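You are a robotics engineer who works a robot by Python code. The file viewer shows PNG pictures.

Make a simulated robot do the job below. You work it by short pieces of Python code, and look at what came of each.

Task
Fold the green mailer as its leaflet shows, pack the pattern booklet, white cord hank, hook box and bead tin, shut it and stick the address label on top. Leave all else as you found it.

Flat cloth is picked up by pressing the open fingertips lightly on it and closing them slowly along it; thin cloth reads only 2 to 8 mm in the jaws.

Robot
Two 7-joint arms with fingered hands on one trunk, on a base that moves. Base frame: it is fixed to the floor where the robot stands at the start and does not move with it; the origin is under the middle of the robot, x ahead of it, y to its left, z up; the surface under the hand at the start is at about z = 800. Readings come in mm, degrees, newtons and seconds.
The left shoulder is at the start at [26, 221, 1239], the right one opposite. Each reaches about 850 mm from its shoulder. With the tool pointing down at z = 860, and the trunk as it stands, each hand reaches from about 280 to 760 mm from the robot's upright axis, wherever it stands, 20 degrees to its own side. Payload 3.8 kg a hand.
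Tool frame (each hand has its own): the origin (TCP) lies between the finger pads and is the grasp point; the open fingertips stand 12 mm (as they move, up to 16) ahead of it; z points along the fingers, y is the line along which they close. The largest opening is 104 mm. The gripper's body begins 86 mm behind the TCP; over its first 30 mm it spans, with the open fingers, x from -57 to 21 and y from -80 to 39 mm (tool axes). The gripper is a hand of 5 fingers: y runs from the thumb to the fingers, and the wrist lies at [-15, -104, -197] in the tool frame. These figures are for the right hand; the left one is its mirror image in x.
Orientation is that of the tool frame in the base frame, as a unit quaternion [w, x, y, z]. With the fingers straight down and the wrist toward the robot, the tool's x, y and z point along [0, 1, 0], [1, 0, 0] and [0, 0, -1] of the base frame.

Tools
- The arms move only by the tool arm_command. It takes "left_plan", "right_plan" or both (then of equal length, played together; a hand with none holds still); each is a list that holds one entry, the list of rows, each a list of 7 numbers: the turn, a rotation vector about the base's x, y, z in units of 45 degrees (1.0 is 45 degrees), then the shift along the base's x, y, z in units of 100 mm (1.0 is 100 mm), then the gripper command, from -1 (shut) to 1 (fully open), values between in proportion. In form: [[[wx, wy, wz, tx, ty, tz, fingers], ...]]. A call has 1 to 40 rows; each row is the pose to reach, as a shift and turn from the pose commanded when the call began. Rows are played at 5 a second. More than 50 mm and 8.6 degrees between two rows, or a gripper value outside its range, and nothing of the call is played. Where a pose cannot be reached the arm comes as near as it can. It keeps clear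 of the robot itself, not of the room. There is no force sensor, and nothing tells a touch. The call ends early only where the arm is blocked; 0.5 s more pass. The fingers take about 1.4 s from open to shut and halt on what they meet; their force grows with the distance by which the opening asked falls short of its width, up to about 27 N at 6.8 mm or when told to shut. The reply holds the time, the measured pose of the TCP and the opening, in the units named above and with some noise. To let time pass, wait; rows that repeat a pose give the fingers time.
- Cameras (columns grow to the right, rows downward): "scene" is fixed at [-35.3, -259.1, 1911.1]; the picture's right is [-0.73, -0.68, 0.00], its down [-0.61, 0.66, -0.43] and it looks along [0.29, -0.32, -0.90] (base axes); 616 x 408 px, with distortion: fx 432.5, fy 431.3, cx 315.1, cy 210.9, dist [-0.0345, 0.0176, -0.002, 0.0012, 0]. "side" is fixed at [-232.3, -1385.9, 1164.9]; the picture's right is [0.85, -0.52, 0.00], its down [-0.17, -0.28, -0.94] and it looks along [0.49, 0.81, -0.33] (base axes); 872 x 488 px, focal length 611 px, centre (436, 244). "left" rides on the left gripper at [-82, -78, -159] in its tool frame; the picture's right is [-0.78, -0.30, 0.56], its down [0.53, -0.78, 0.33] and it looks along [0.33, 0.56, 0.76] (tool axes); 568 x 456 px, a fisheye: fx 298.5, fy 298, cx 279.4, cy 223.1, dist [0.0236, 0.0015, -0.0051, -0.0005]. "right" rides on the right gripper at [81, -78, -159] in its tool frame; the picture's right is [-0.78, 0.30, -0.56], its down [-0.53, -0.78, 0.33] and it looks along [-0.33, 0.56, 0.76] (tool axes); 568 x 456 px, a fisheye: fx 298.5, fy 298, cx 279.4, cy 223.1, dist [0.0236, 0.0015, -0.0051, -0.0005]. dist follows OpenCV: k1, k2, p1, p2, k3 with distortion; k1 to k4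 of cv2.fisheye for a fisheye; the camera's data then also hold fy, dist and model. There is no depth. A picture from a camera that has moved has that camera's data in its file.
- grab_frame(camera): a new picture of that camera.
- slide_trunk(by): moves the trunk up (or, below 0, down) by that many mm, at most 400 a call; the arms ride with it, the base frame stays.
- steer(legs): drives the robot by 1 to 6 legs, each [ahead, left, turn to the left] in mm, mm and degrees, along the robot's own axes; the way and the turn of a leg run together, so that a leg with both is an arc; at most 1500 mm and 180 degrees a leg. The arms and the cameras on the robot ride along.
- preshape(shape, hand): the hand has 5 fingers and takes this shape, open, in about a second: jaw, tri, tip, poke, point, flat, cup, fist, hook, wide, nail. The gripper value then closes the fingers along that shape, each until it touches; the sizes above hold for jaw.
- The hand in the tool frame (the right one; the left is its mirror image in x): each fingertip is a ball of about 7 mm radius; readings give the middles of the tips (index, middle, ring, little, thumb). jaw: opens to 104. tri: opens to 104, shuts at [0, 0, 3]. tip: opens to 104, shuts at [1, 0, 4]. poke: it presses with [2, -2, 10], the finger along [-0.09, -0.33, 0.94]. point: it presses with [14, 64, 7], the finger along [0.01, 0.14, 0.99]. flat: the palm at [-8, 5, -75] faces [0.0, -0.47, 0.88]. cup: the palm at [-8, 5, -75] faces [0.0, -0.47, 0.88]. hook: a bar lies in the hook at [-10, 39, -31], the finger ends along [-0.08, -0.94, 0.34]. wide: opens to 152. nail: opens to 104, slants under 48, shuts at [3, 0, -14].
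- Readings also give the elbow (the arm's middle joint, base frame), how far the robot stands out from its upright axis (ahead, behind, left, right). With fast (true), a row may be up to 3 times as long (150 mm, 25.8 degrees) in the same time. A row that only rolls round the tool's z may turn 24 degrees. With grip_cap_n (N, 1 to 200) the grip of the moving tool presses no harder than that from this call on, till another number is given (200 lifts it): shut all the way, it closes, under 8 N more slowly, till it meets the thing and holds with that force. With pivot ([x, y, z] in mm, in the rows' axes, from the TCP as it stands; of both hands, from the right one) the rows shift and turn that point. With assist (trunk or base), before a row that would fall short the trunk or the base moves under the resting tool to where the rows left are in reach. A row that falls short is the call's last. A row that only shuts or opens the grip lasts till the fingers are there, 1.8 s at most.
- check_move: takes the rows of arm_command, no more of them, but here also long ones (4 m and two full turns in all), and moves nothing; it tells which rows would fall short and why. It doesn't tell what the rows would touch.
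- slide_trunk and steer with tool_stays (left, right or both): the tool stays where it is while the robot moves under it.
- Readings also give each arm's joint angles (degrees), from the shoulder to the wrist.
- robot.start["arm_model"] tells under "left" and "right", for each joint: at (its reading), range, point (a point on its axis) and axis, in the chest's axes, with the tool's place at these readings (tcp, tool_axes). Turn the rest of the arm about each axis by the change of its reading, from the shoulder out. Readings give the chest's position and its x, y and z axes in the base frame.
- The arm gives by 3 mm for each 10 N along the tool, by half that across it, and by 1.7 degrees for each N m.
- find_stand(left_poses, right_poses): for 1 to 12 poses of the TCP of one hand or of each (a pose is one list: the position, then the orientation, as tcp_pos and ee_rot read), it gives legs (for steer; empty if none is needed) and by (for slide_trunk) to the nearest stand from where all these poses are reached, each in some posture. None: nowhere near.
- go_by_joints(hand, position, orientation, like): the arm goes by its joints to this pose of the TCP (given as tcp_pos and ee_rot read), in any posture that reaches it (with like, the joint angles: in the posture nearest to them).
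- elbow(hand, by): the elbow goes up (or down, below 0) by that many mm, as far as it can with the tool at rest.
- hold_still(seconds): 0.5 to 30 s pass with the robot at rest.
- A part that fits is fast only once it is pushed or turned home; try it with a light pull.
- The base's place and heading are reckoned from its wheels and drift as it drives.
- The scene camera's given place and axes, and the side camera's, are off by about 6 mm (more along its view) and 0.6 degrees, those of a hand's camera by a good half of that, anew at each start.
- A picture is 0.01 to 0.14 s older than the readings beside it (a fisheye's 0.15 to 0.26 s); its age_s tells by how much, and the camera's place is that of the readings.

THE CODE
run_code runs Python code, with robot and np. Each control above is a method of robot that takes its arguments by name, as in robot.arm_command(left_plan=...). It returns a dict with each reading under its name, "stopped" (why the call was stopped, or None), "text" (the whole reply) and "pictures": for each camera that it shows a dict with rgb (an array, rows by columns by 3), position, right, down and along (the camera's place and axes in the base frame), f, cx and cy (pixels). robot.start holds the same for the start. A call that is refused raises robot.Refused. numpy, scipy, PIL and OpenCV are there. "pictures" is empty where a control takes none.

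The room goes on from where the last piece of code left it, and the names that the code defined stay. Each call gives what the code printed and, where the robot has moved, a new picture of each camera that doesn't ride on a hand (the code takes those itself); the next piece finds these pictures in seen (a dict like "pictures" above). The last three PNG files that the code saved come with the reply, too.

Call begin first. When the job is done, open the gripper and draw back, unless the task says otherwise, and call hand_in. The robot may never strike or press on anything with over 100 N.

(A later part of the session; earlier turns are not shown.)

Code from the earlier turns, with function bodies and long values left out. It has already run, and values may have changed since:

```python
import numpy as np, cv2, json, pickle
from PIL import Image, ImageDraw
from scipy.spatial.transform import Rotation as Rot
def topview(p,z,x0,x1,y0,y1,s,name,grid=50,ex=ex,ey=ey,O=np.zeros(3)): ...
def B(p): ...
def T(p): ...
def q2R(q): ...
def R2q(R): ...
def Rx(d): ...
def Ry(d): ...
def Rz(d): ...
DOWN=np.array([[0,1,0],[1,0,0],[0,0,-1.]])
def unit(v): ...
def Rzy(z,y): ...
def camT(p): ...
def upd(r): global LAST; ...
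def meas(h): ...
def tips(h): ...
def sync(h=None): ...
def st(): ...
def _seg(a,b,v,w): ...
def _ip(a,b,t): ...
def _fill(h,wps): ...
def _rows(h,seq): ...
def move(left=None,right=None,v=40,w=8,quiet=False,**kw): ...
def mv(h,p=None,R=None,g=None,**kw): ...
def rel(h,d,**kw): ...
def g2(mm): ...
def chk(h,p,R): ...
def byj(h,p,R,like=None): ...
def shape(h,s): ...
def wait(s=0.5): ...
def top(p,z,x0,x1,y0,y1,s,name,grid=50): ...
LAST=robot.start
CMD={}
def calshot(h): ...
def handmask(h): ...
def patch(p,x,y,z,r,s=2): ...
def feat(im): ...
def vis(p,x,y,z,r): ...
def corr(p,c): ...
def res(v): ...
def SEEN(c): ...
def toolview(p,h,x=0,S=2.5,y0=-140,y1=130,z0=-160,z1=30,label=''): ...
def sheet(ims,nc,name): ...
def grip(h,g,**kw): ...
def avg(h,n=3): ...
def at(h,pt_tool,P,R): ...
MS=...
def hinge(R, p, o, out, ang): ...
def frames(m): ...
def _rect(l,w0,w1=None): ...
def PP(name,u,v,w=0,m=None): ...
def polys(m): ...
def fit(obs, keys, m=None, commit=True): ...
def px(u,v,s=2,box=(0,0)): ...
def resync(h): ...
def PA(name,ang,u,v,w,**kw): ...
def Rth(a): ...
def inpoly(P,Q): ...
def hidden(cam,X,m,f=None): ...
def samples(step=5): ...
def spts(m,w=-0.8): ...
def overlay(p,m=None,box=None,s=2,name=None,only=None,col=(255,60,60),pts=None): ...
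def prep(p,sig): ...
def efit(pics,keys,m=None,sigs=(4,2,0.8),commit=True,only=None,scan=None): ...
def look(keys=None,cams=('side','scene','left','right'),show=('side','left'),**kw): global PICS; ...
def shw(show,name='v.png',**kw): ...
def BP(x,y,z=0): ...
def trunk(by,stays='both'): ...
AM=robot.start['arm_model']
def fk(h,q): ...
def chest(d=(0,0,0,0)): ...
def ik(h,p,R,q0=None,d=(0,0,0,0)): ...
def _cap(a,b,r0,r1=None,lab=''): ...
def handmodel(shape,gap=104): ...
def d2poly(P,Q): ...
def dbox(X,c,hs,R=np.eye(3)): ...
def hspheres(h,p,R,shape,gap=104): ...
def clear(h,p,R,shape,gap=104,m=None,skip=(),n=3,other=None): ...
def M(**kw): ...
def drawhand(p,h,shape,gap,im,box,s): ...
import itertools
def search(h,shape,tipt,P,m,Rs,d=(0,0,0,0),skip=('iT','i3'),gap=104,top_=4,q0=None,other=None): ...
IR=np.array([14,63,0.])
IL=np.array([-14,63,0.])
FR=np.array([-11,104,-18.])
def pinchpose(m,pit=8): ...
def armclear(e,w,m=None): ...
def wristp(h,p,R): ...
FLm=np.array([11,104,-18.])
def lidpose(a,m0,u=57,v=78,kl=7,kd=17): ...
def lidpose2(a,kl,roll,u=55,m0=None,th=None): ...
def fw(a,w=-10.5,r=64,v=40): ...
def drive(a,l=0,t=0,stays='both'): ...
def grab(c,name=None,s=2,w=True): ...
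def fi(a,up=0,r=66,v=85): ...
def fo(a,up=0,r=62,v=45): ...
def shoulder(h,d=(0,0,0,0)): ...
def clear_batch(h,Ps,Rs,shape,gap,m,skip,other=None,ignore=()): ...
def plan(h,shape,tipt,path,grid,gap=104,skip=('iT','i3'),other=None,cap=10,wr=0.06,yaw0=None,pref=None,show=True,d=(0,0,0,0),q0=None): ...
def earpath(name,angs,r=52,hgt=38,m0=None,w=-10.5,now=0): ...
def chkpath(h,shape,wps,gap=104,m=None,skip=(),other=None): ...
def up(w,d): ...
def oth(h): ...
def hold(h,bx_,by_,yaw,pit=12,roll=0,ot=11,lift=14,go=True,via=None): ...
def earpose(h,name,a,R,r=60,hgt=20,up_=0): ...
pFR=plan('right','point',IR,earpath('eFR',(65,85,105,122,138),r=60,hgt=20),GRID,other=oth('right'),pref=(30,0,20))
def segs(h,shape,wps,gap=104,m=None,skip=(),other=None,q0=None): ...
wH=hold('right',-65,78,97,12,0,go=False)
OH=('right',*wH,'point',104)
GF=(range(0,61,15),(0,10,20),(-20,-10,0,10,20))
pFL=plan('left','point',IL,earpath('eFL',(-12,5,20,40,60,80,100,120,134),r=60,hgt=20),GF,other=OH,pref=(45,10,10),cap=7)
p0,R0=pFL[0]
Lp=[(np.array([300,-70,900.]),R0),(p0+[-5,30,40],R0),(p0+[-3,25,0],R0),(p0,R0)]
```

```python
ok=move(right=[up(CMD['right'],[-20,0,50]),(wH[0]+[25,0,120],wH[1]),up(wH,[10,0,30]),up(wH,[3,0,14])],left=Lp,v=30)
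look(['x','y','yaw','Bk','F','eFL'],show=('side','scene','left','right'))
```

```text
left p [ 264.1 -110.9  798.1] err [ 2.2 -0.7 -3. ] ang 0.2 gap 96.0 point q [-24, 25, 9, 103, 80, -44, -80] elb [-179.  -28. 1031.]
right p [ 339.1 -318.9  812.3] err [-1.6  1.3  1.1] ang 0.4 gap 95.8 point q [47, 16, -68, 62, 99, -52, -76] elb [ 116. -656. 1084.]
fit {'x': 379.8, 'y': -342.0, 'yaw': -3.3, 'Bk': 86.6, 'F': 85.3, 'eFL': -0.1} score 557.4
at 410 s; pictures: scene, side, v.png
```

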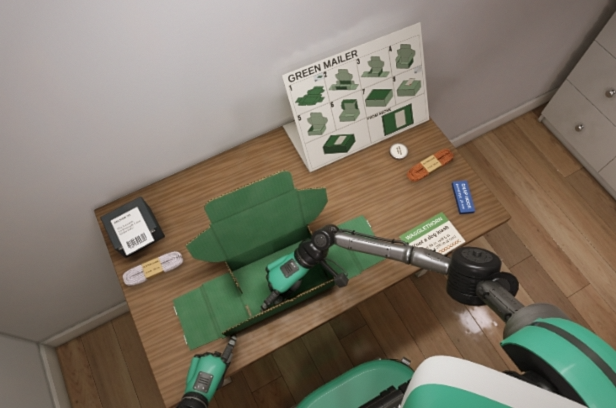

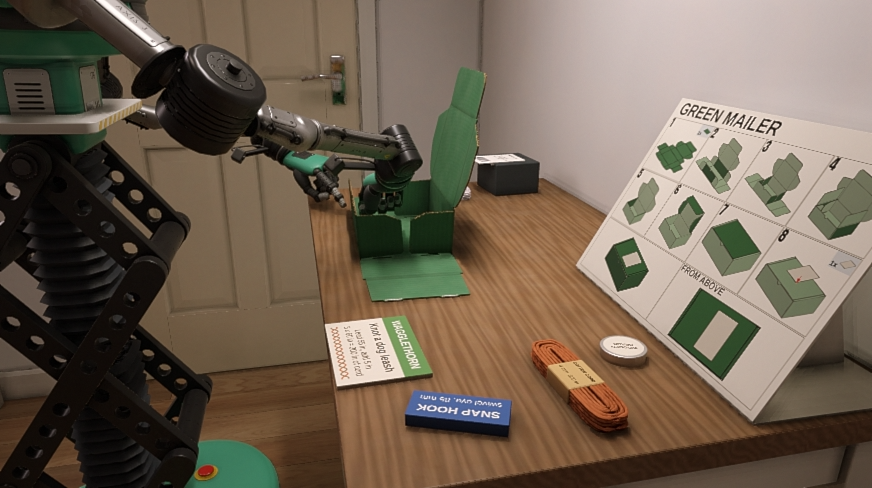

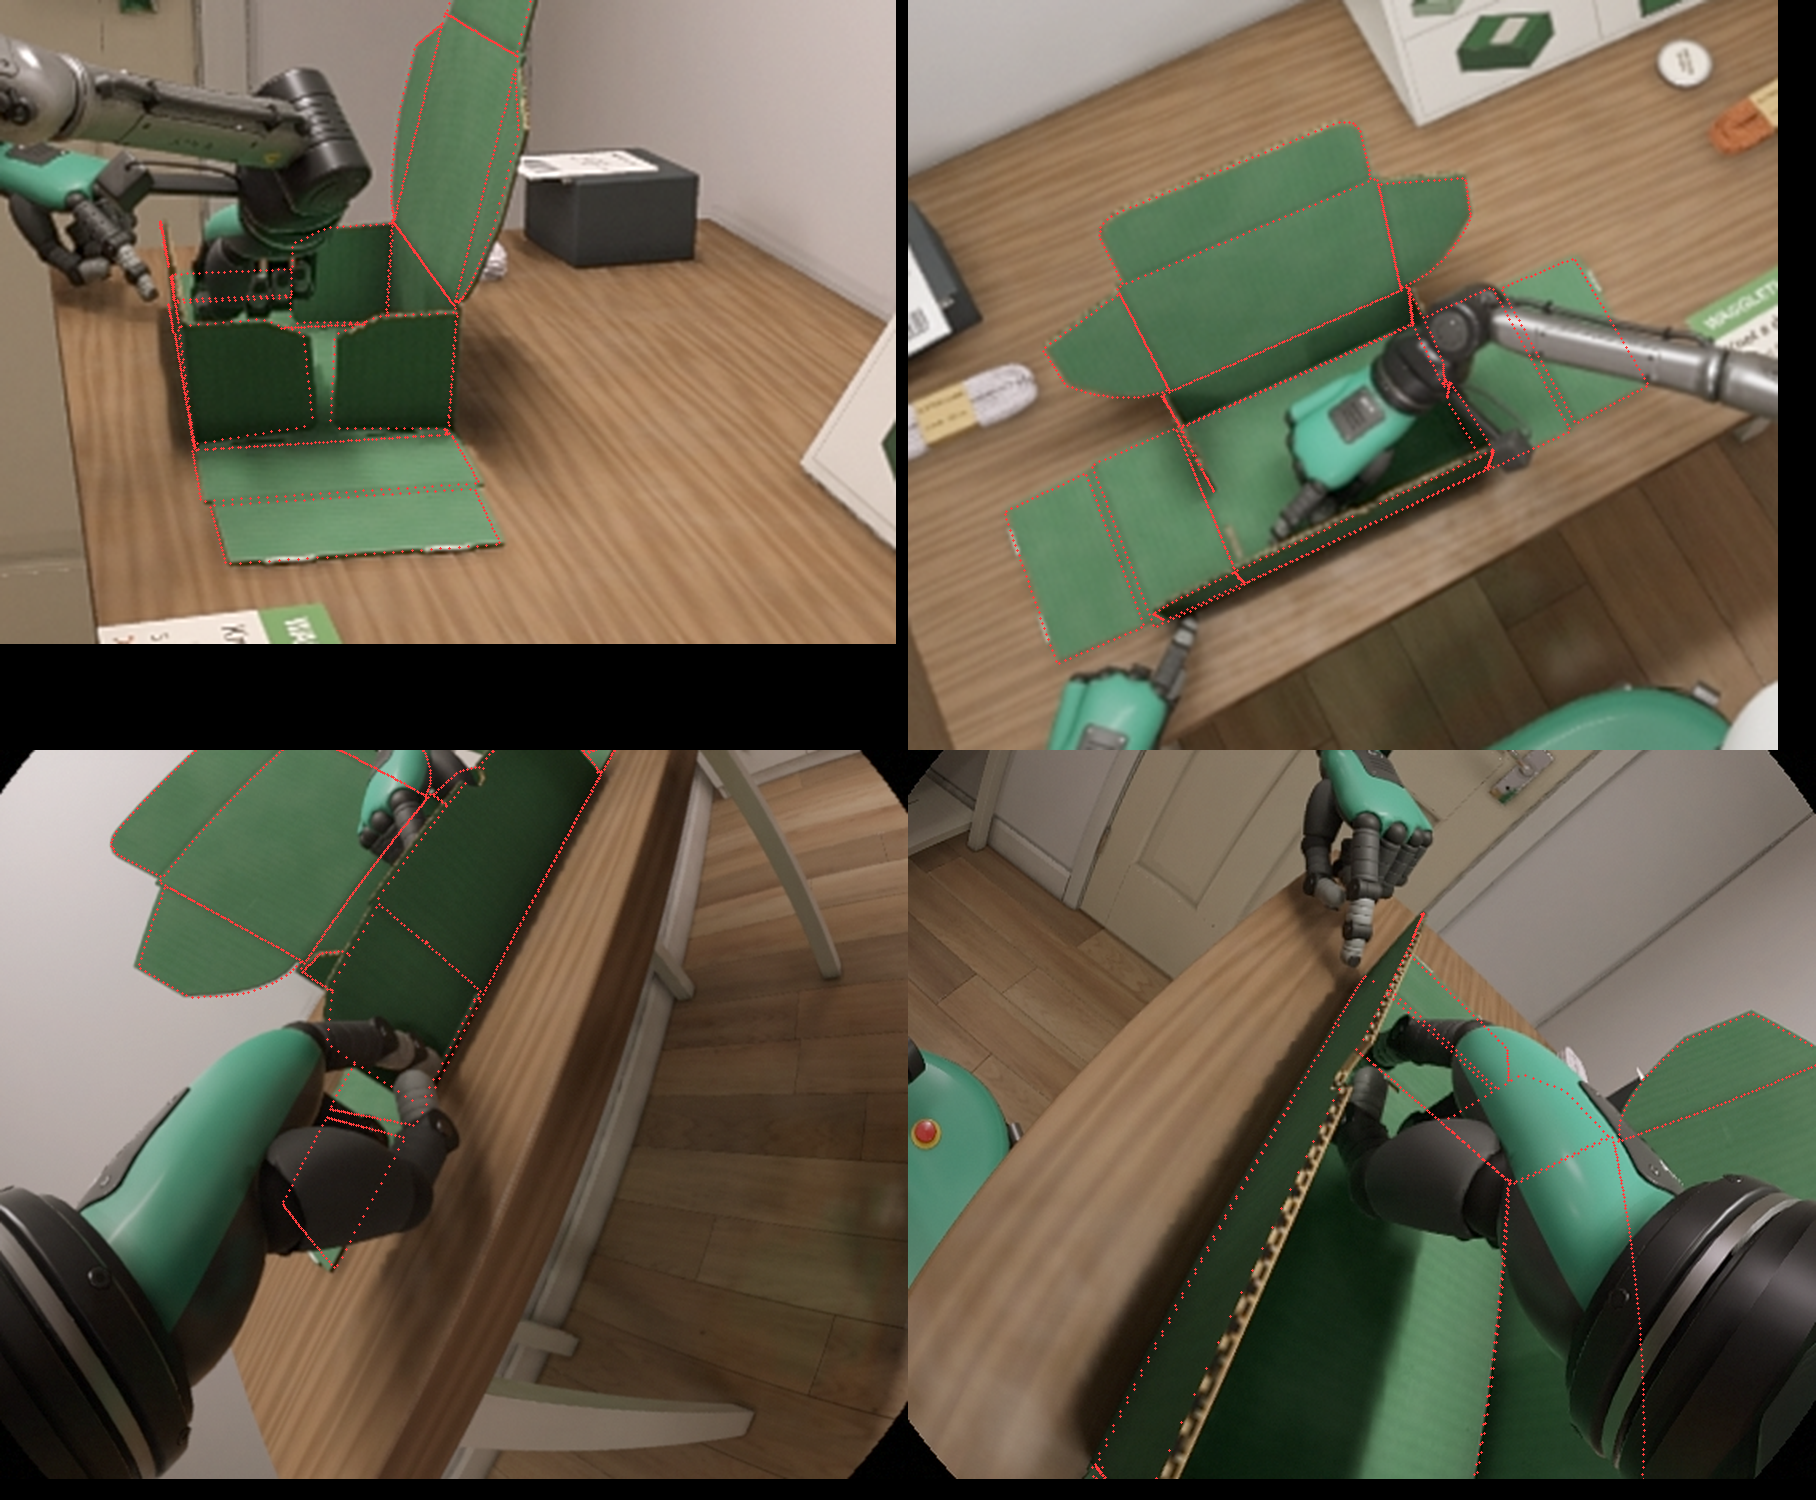

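```python
MS['F']=87
wH=hold('right',-66,78,97,12,-7,ot=9,via=[],lift=10)
Rs=[w[1] for w in pFL]
move(left=[earpose('left','eFL',a,R,r=60,hgt=21) for a,R in zip((5,20,40,60),Rs[1:5])],v=10,w=5); MS['eFL']=57
look(['x','y','yaw','Bk','F','eFL'],show=('left','right'))
```

```text
hold [(3.3, 'table', 'iT'), (12.4, 'base', 't2'), (26.1, 'eFR', 'flange')] [44, 20, -69, 68, 94, -44, -76] 0
[-66.89608995  81.6395368    5.2681857 ]
left p [ 331.7 -134.6  798.6] err [ 1.8  0.7 -2.7] ang 0.4 gap 0.2 point q [3, 28, -1, 78, 87, -62, -72] elb [ -57.  -18. 1024.]
right p [ 334.7 -318.8  795.3] err [-1.6  2.5  5.4] ang 1.1 gap 0.1 point q [42, 19, -68, 67, 95, -43, -78] elb [  96. -666. 1076.]
fit {'x': 378.8, 'y': -341.2, 'yaw': -3.2, 'Bk': 86.3, 'F': 88.8, 'eFL': 58.8} score 591.9
at 414 s; pictures: scene, side, v.png
```

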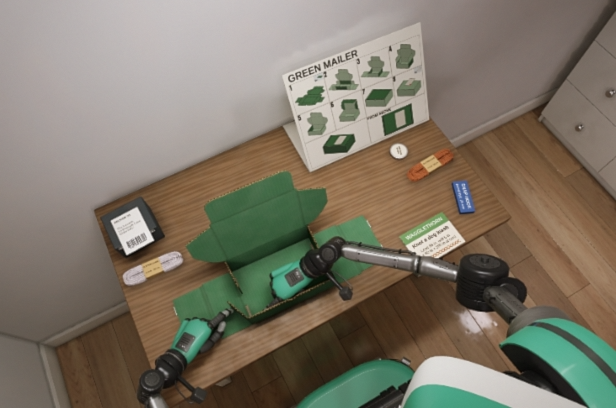

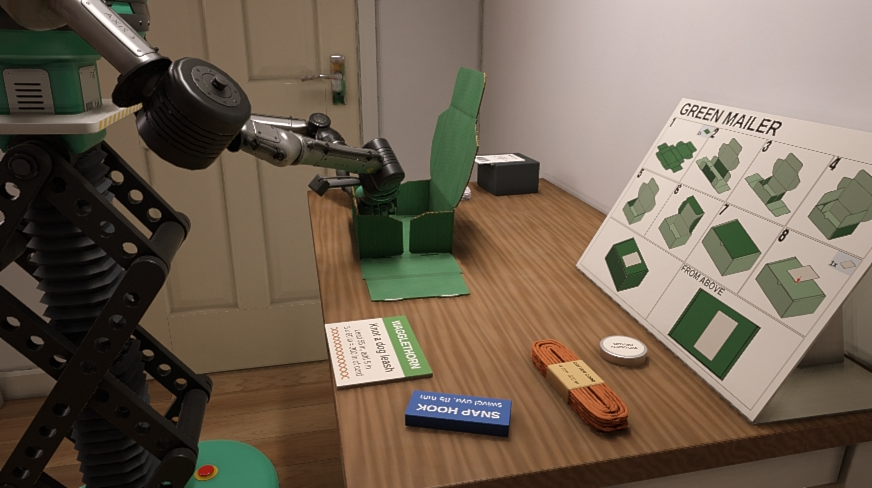

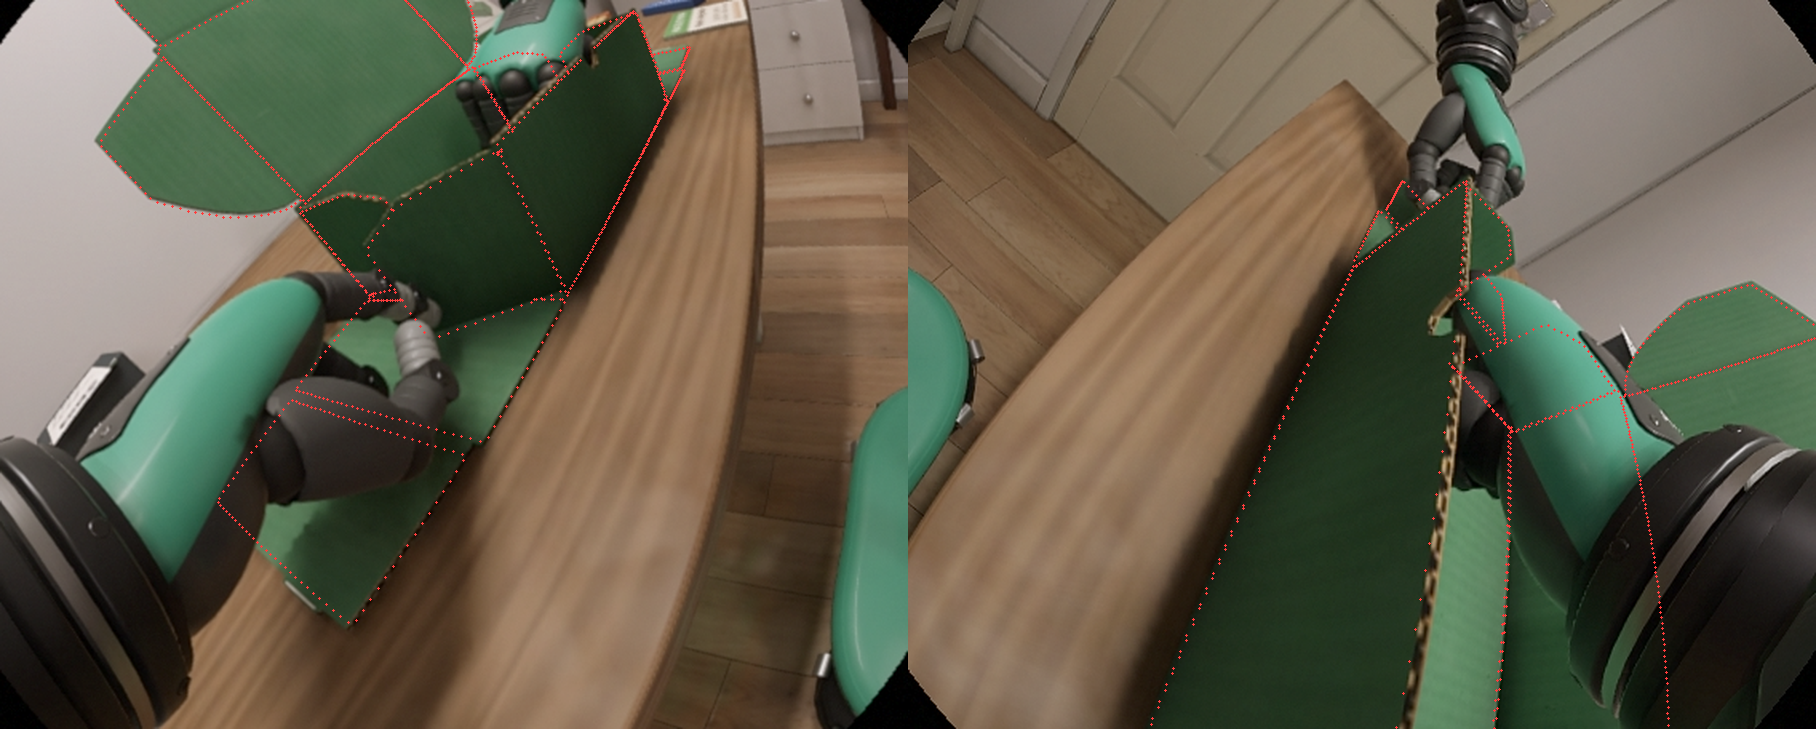

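```python
c=clear('right',*meas('right'),'point',m=M(eFL=136),n=4,skip=('iT','i3')); print(c)
MS['F']=87.5
if all(x[0]>2 for x in c if x[1]=='eFL'):
    move(left=[earpose('left','eFL',a,R,r=60,hgt=21) for a,R in zip((80,100,120,133),Rs[5:])],v=10,w=5); MS['eFL']=133
    look(['x','y','yaw','F','eFL'],cams=('left','right','scene'),show=('left',))
    im1=Image.open('v.png').copy()
    move(left=[earpose('left','eFL',a,Rs[-1],r=60,hgt=21) for a in (120,100,72)],v=14,quiet=True); MS['eFL']=92
    look(['x','y','yaw','Bk','eBL','eFL','F'],show=('left',))
    sheet([im1,Image.open('v.png').copy()],2,'v.png')
```

```text
[(-1.6, 'F', 'tT'), (1.0, 'table', 'iT'), (8.8, 'base', 't2'), (12.5, 'eFL', 'i2')]
left p [ 326.5 -203.8  808.8] err [ 1.5  1.1 -0.4] ang 0.1 gap 96.3 point q [10, 27, -12, 80, 77, -66, -50] elb [ -24.  -30. 1025.]
right p [ 334.4 -318.3  795.4] err [-1.9  3.   5.5] ang 1.1 gap 95.9 point q [42, 19, -68, 67, 95, -43, -78] elb [  96. -666. 1076.]
fit {'x': 378.5, 'y': -339.7, 'yaw': -3.3, 'F': 88.1, 'eFL': 131.4} score 456.0
fit {'x': 379.0, 'y': -340.0, 'yaw': -3.2, 'Bk': 86.3, 'eBL': 94.6, 'eFL': 91.3, 'F': 88.6} score 607.5
at 420 s; pictures: scene, side, v.png
```

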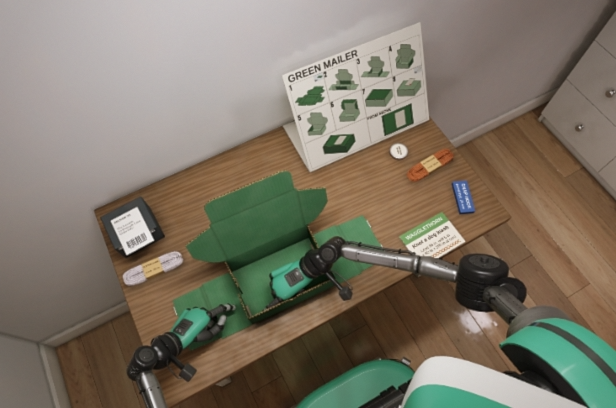

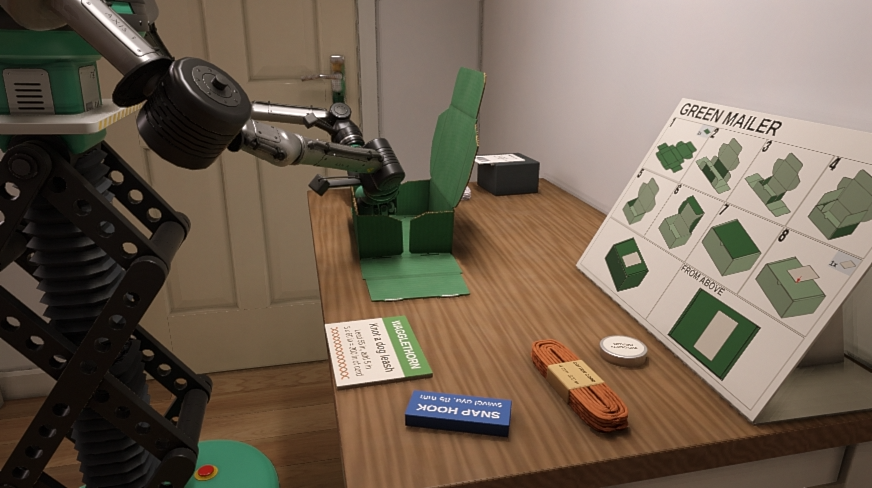

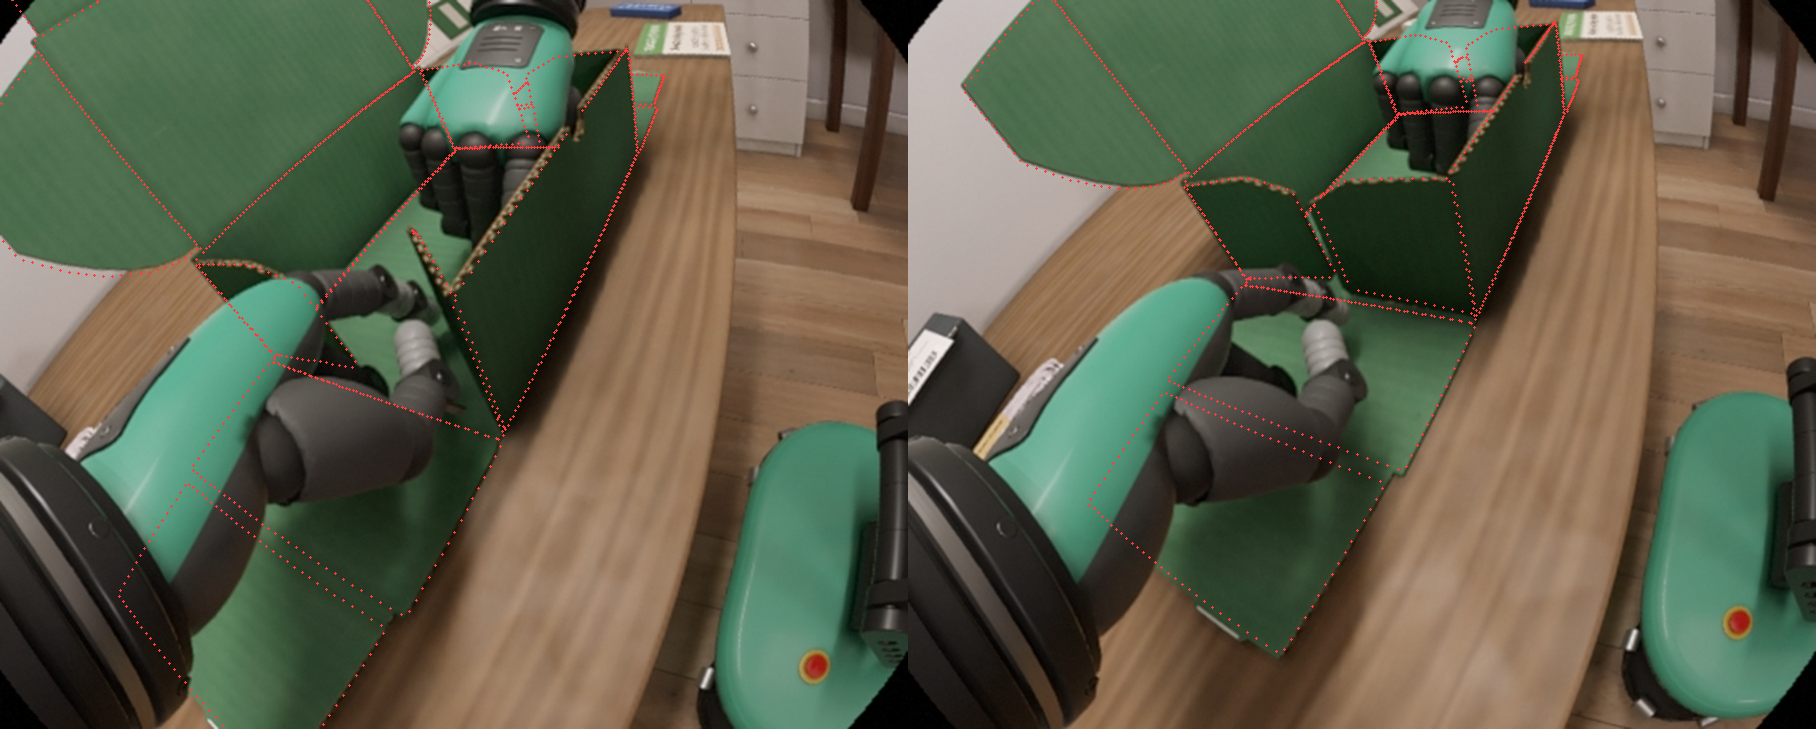

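```python
wH0=hold('right',-63,78,97,12,0,go=False)
move(right=[up(wH0,[2,0,14]),up(wH0,[15,0,40])],left=[up(CMD['left'],[0,25,20]),up(CMD['left'],[0,50,80])],v=20,quiet=True)
look(['x','y','yaw','Bk','eBL','eFL','F','eFR','eBR','lid','dL','dR'],show=('side','scene'))
print(LAST['text'])
mE=M(x=282.,yaw=0.)
def cands(h,shape,tip,P,m,grid,skip,d=(0,0,0,0),n=8,gap=104):
    sg=1 if h=='right' else -1
    G=np.array(list(itertools.product(*grid)),float); Rs=np.array([Rz(m['yaw']+sg*y)@Ry(-p)@Rx(sg*r)@DOWN for y,p,r in G])
    Ps=P-Rs@tip; c=clear_batch(h,Ps,Rs,shape,gap,m,skip); sh=shoulder(h,d)
    W=Ps+Rs@np.array([-15.*sg,-104,-197]); dv=W-sh; L=np.linalg.norm(dv,axis=1); ang=np.degrees(np.arccos((dv*(Rs@unit([0,0.6457,0.7636]))).sum(1)/L))
    cost=-np.minimum(c,2)*3+np.maximum(L-570,0)*.5+np.maximum(300-L,0)*.5+ang*0.1
    for i in np.argsort(cost)[:n]:
        q,e,pts=ik(h,Ps[i],Rs[i],None,d); print(G[i].astype(int).tolist(),clear(h,Ps[i],Rs[i],shape,gap,m,skip,1)[0],'W',W[i].round().astype(int).tolist(),'L%d a%d'%(L[i],ang[i]),q.round().astype(int).tolist(),'e%d'%e,pts[3].round().astype(int).tolist())
print(FR,FLm)
P=PP('iL',35,0,-14,mE); P[0]=220
for dz in (0,-120):
    print('flat',dz); cands('left','flat',FLm,P,mE,(range(-15,76,15),range(10,61,10),range(-30,31,15)),('mT',),d=(0,0,0,dz),n=4)
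    print('point',dz); cands('left','point',IL,P,mE,(range(-15,76,15),range(30,81,10),range(-60,61,15)),('iT',),d=(0,0,0,dz),n=4)
```

```text
hold [(5.6, 'F', 'tT'), (13.0, 'base', 't2'), (28.4, 'eFR', 'flange')] [46, 15, -68, 58, 99, -52, -78] 0
fit {'x': 378.4, 'y': -341.7, 'yaw': -3.2, 'Bk': 84.9, 'eBL': 94.0, 'eFL': 88.2, 'F': 90.0, 'eFR': 93.0, 'eBR': 90.5, 'lid': -8.5, 'dL': 2.1, 'dR': 5.6} score 655.4
clock: 421.9
left_tcp_pos: [290.7, -188.7, 887.8]
left_ee_rot: [0.119, 0.964, 0.186, -0.151]
left_finger_gap: 96.3
left_shape: point
left_fingertips: [[-13.9, 61.9, 0.2], [10.1, -7.0, -57.0], [25.7, -9.1, -62.4], [36.6, -10.2, -66.9], [-16.6, 30.3, -26.6]]
left_joint angles: [12.2, 37.7, -2.0, 80.6, 86.5, -78.1, -51.7]
left_elbow: [-11.7, 28.5, 1060.4]
right_tcp_pos: [237.5, -410.8, 837.5]
right_ee_rot: [0.015, 0.123, 0.987, 0.105]
right_finger_gap: 95.9
right_shape: point
right_fingertips: [[13.4, 62.6, 0.9], [-9.8, -7.7, -58.1], [-25.0, -8.6, -62.4], [-37.6, -9.7, -67.4], [18.3, 31.4, -27.2]]
right_joint angles: [49.9, 16.6, -68.7, 62.2, 99.4, -53.2, -73.4]
right_elbow: [-82.5, -660.7, 1098.6]
trunk travel left (down, up): [-353.0, 103.0]
robot x, y, heading: [-223.9, -322.9, -18.3]
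stands out: [538.0, 392.0, 500.0, 364.0]
chest position: [-242.1, -313.9, 1283.2]
chest axes: [[0.9485, -0.3155, -0.0296], [0.3156, 0.9489, -0.0001], [0.0281, -0.0092, 0.9996]]
[-11. 104. -18.] [ 11. 104. -18.]
flat 0
[-15, 40, 0] (2.5, 'iL', 'm3') W [-46, -170, 793] L491 a75 [-37, 12, -15, 87, 54, 43, -37] e0 [-250, -97, 1041]
[0, 40, 0] (2.6, 'iL', 'm3') W [-54, -98, 793] L493 a75 [-36, 29, -21, 86, 51, 42, -25] e0 [-230, -20, 1060]
[0, 40, -15] (2.9, 'iL', 'm3') W [-51, -145, 789] L495 a76 [-37, 16, -15, 86, 52, 43, -44] e0 [-248, -78, 1045]
[-15, 40, 15] (2.7, 'iL', 'm3') W [-54, -124, 787] L497 a76 [-36, 24, -21, 85, 50, 43, -16] e0 [-234, -42, 1050]
point 0
[45, 50, -60] (0.9, 'iL', 'i3') W [-33, -70, 741] L550 a98 [-27, 19, -12, 67, 24, 67, -38] e0 [-200, -62, 1025]
[60, 50, -60] (1.0, 'iL', 'i3') W [-16, -5, 741] L566 a100 [-2, -15, 68, 60, 102, -92, -170] e0 [-102, -199, 993]
[30, 60, -45] (0.9, 'iL', 'i3') W [-32, -94, 725] L563 a100 [-23, 17, -17, 61, 32, 72, -31] e0 [-184, -72, 1015]
[30, 50, -60] (0.5, 'iL', 'i2') W [-33, -137, 741] L544 a98 [-27, 15, -17, 69, 41, 70, -55] e0 [-203, -86, 1019]
flat -120
[-15, 40, 0] (2.5, 'iL', 'm3') W [-46, -170, 793] L372 a74 [-54, 6, -6, 118, 58, 27, -51] e0 [-317, -125, 975]
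[0, 40, 0] (2.6, 'iL', 'm3') W [-54, -98, 793] L375 a74 [-57, 27, -4, 117, 57, 28, -37] e0 [-298, -19, 1001]
[0, 40, -15] (2.9, 'iL', 'm3') W [-51, -145, 789] L375 a75 [-55, 10, -4, 117, 55, 28, -56] e0 [-316, -101, 980]
[-15, 40, 15] (2.7, 'iL', 'm3') W [-54, -124, 787] L377 a75 [-55, 24, -8, 116, 58, 30, -30] e0 [-299, -37, 989]
point -120
[45, 60, -60] (2.0, 'iL', 'i3') W [-25, -78, 706] L466 a103 [-39, 29, -13, 94, 38, 64, -44] e0 [-239, -15, 949]
[-15, 70, 30] (2.0, 'iL', 'i3') W [-9, -36, 686] L497 a104 [-28, -9, 30, 85, 143, -69, -131] e0 [-214, -183, 897]
[30, 60, -60] (1.9, 'iL', 'i3') W [-23, -142, 706] L460 a103 [-40, 15, -11, 96, 39, 64, -55] e0 [-257, -80, 930]
[60, 60, -60] (2.1, 'iL', 'i3') W [-10, -15, 706] L482 a105 [-25, -14, 39, 89, 131, -73, -158] e0 [-202, -206, 895]
at 422 s; pictures: scene, side, v.png
```

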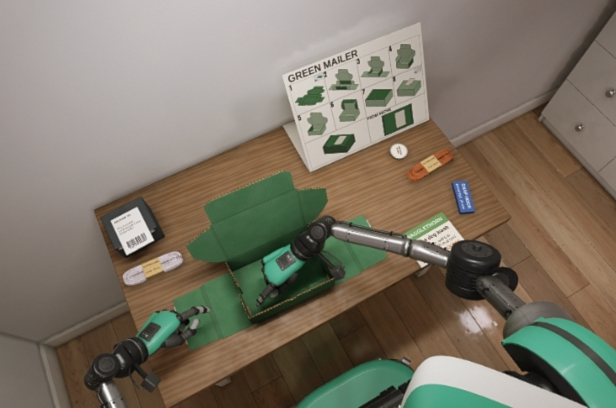

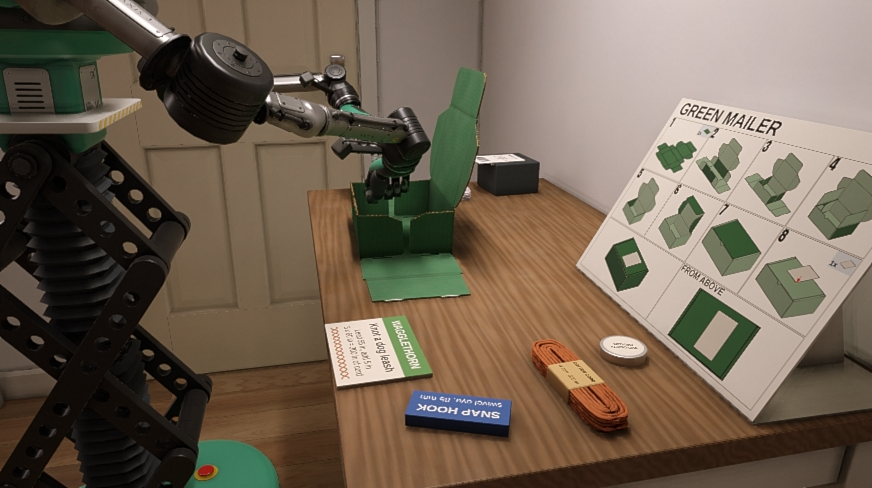

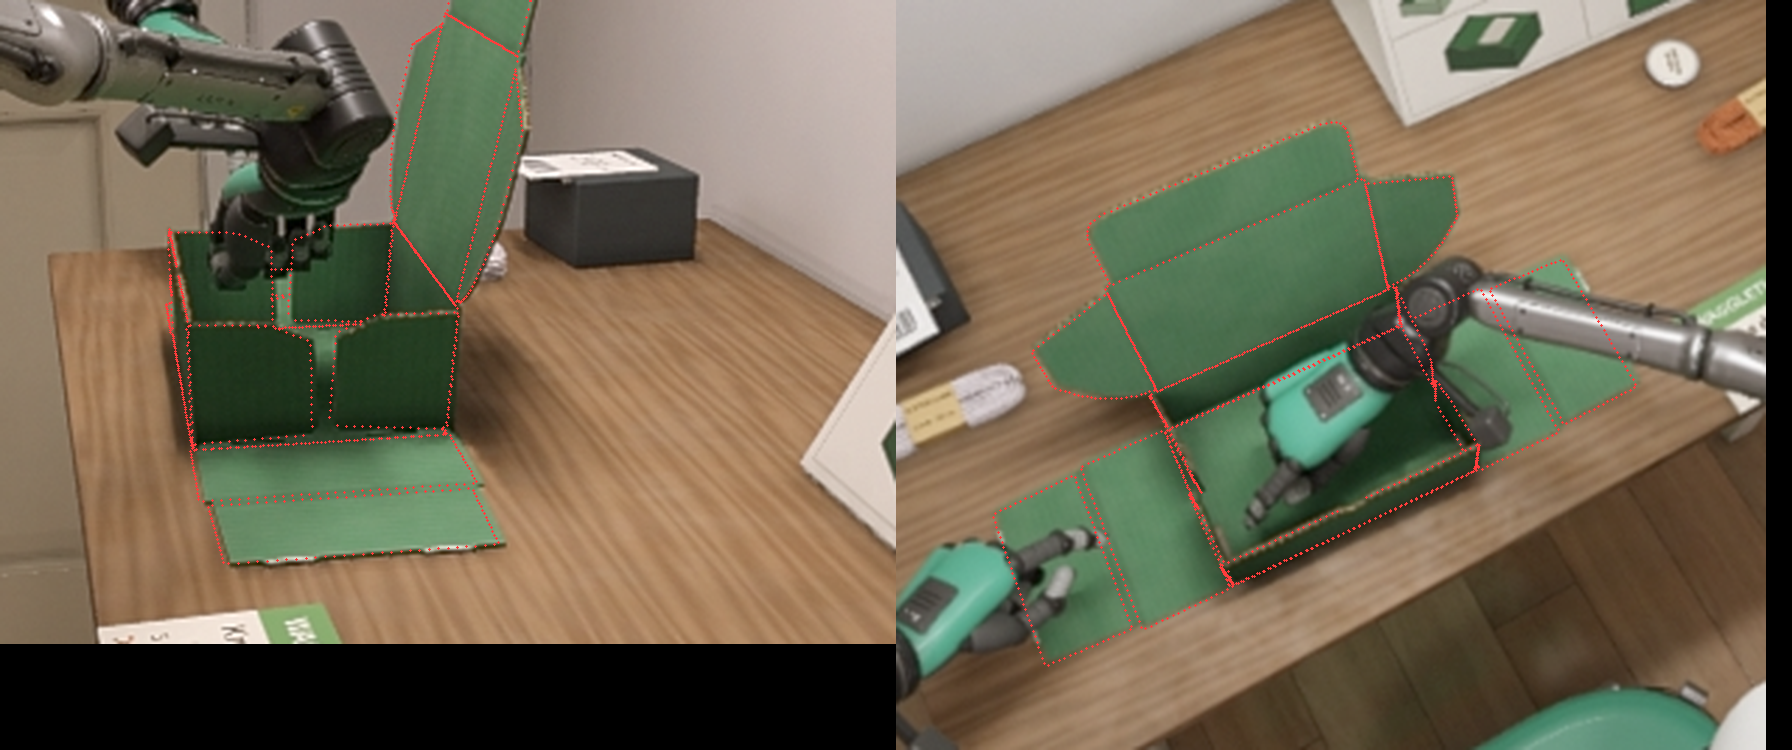

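```python
for pit,roll,yaw in ((0,10,97),(0,10,90),(-8,10,97),(6,10,97),(0,15,105),(12,0,90),(12,10,80)):
    R=Rz(yaw)@Ry(-pit)@Rx(roll)@DOWN; p=at('right',IR,PP('base',-66,0,12),R)
    q,e,_=ik('right',p,R); q2,e2,_=ik('right',p-[103,0,0],R,q)
    print(pit,roll,yaw,clear('right',p,R,'point',n=4,skip=('iT','i3')),q.round().astype(int).tolist(),q2.round().astype(int).tolist(),round(e),round(e2))
```

```text
0 10 97 [(5.3, 'F', 'i2'), (8.3, 'table', 'iT'), (18.3, 'eFR', 't1'), (20.6, 'base', 'i2')] [54, 19, -73, 58, 98, -66, -70] [46, 34, -77, 88, 90, -58, -55] 0 0
0 10 90 [(3.9, 'F', 'tT'), (8.3, 'table', 'iT'), (15.0, 'eFR', 't1'), (20.6, 'base', 'i2')] [52, 24, -74, 66, 96, -61, -62] [45, 38, -77, 93, 87, -53, -46] 0 0
-8 10 97 [(4.9, 'F', 'i2'), (8.3, 'table', 'iT'), (20.8, 'base', 'i2'), (28.5, 'eFR', 't1')] [57, 18, -78, 61, 92, -67, -61] [51, 32, -81, 91, 83, -61, -44] 0 0
6 10 97 [(5.6, 'F', 'i2'), (8.3, 'table', 'iT'), (9.8, 'eFR', 't1'), (20.2, 'base', 'i2')] [51, 19, -70, 54, 103, -67, -78] [42, 35, -73, 86, 96, -57, -64] 0 0
0 15 105 [(-3.0, 'dR', 'wrist'), (6.8, 'lid', 'wrist'), (6.9, 'F', 'i2'), (8.3, 'table', 'iT')] [58, 6, -73, 35, 100, -78, -83] [48, 27, -76, 77, 95, -69, -64] 0 0
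12 0 90 [(-4.0, 'eFR', 't1'), (-0.6, 'F', 'tT'), (8.3, 'table', 'iT'), (18.0, 'base', 't2')] [42, 30, -67, 72, 101, -50, -77] [34, 43, -71, 97, 92, -40, -65] 0 0
12 10 80 [(-7.8, 'eFR', 't1'), (-5.5, 'F', 't2'), (8.3, 'table', 'iT'), (17.5, 'eBR', 'palm')] [41, 30, -67, 71, 104, -50, -67] [33, 43, -71, 96, 95, -39, -55] 0 0
at 422 s; pictures: none, as the robot has not moved
```

```python
RP=Rz(97)@Rx(10)@DOWN
P0=PP('base',-56,-2,12); 
wps=[(CMD['right'][0]+[5,0,20],RP),(at('right',IR,P0+[0,0,40],RP),RP),(at('right',IR,P0,RP),RP)]
segs('right','point',wps,other=oth('right'))
move(right=wps,v=25,quiet=True)
P1=P0.copy(); P1[0]=258
move(right=[(at('right',IR,P1,RP),RP)],v=10); MS['x']=258+67.5; MS['yaw']=-2
look(['x','y','yaw','F','Bk','lid'],show=('side','scene'))
```

```text
[358, -319, 857] (21.0, 'F', 'iT') [60, 6, -74, 47, 98, -68, -66] e0 (45.0, 'tuck')
  [344, -401, 853] (11.9, 'F', 'iT') [57, 21, -73, 62, 99, -69, -67] e0 (52.7, 'dR')
  [344, -401, 813] (5.0, 'base', 'iT') [54, 18, -73, 54, 99, -67, -73] e0 (39.3, 'dR')
left p [334.7 -89.8 887.7] err [ 1.7  2.6 -1.1] ang 0.2 gap 96.3 point q [12, 38, -2, 81, 86, -78, -52] elb [ -19.   25. 1057.]
right p [ 276.5 -400.6  815.2] err [-2.8  0.9  2.3] ang 0.1 gap 0.0 point q [50, 29, -76, 77, 94, -61, -61] elb [ 110. -708. 1109.]
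fit {'x': 325.0, 'y': -342.3, 'yaw': -2.7, 'F': 89.8, 'Bk': 86.3, 'lid': -9.3} score 690.5
at 427 s; pictures: scene, side, v.png
```

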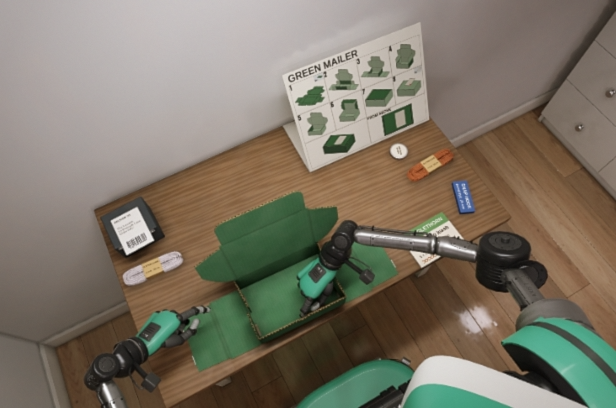

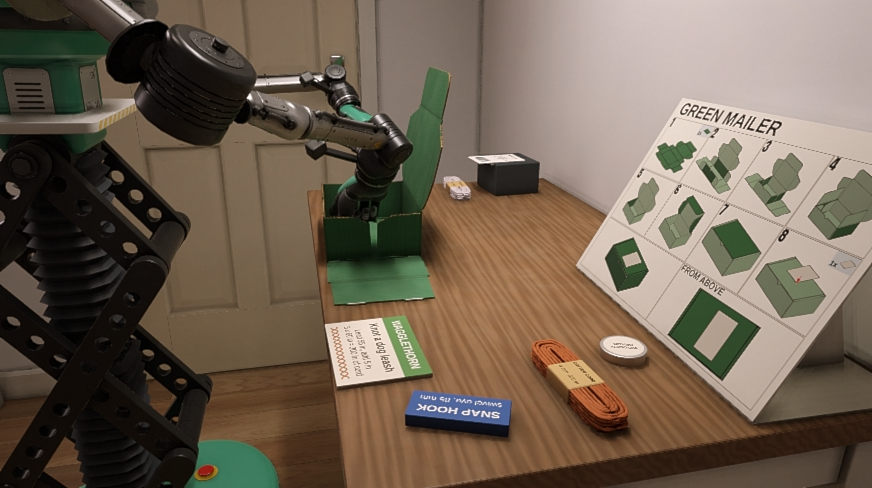

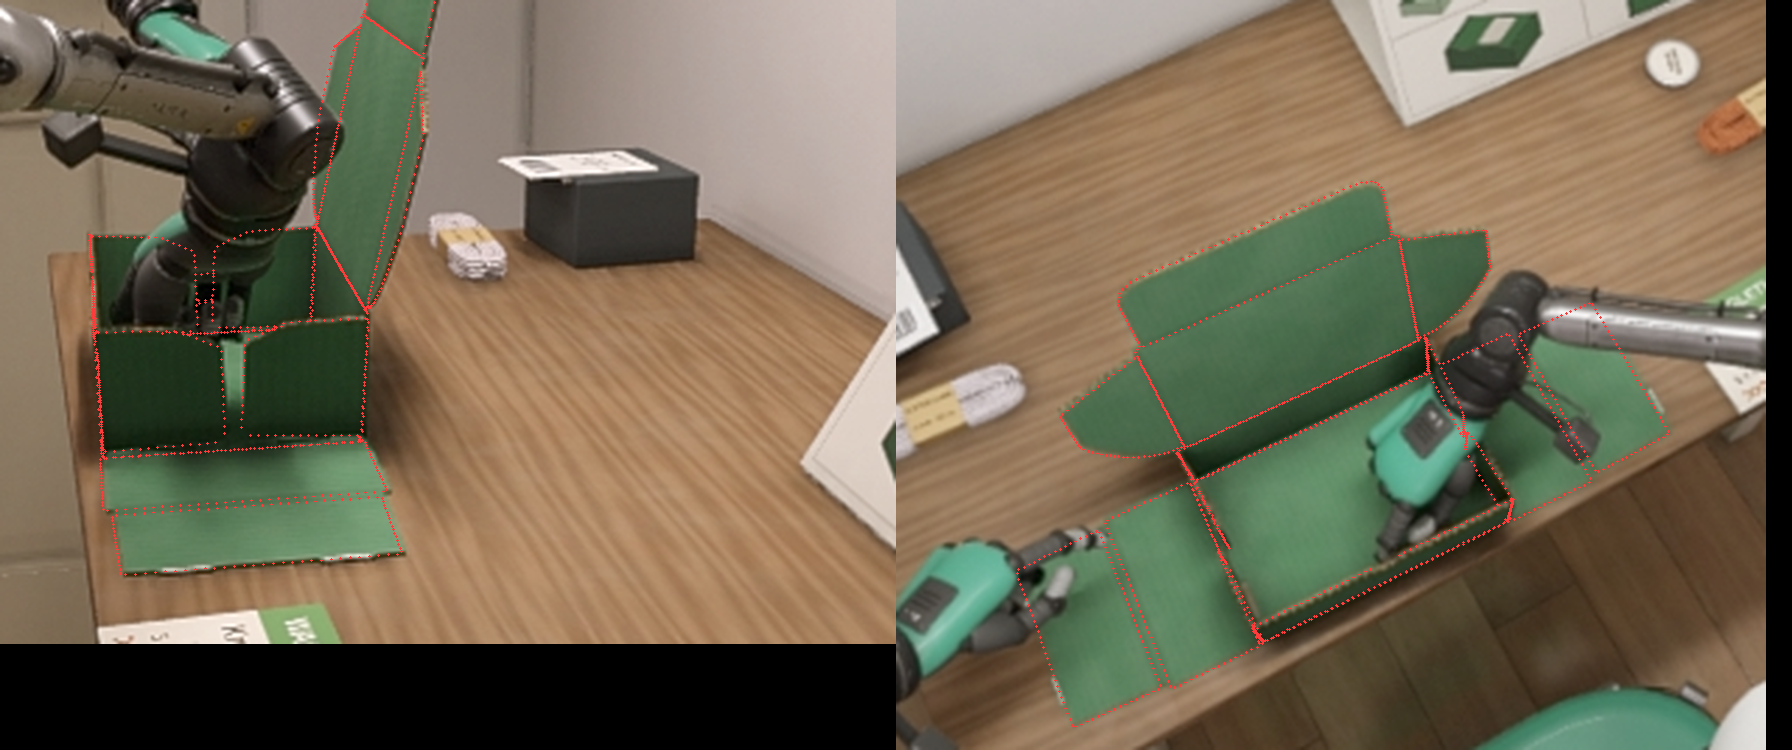

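```python
P2=P1+[3,28,0]; P3=P2.copy(); P3[0]=208
move(right=[(at('right',IR,P,RP),RP) for P in (P2,P3)],v=10); MS['x']=276; MS['yaw']=0
look(['x','y','yaw','F','Bk','lid'],show=('side','scene'))
```

```text
left p [334.8 -89.9 887.7] err [ 1.7  2.5 -1.1] ang 0.2 gap 96.3 point q [12, 38, -2, 81, 86, -78, -52] elb [ -19.   25. 1057.]
right p [ 230.  -372.2  814.9] err [0.6 1.3 2. ] ang 0.2 gap 0.0 point q [47, 30, -78, 87, 88, -58, -52] elb [  96. -720. 1101.]
fit {'x': 277.9, 'y': -336.1, 'yaw': 0.9, 'F': 87.6, 'Bk': 87.1, 'lid': -9.8} score 680.1
at 429 s; pictures: scene, side, v.png
```

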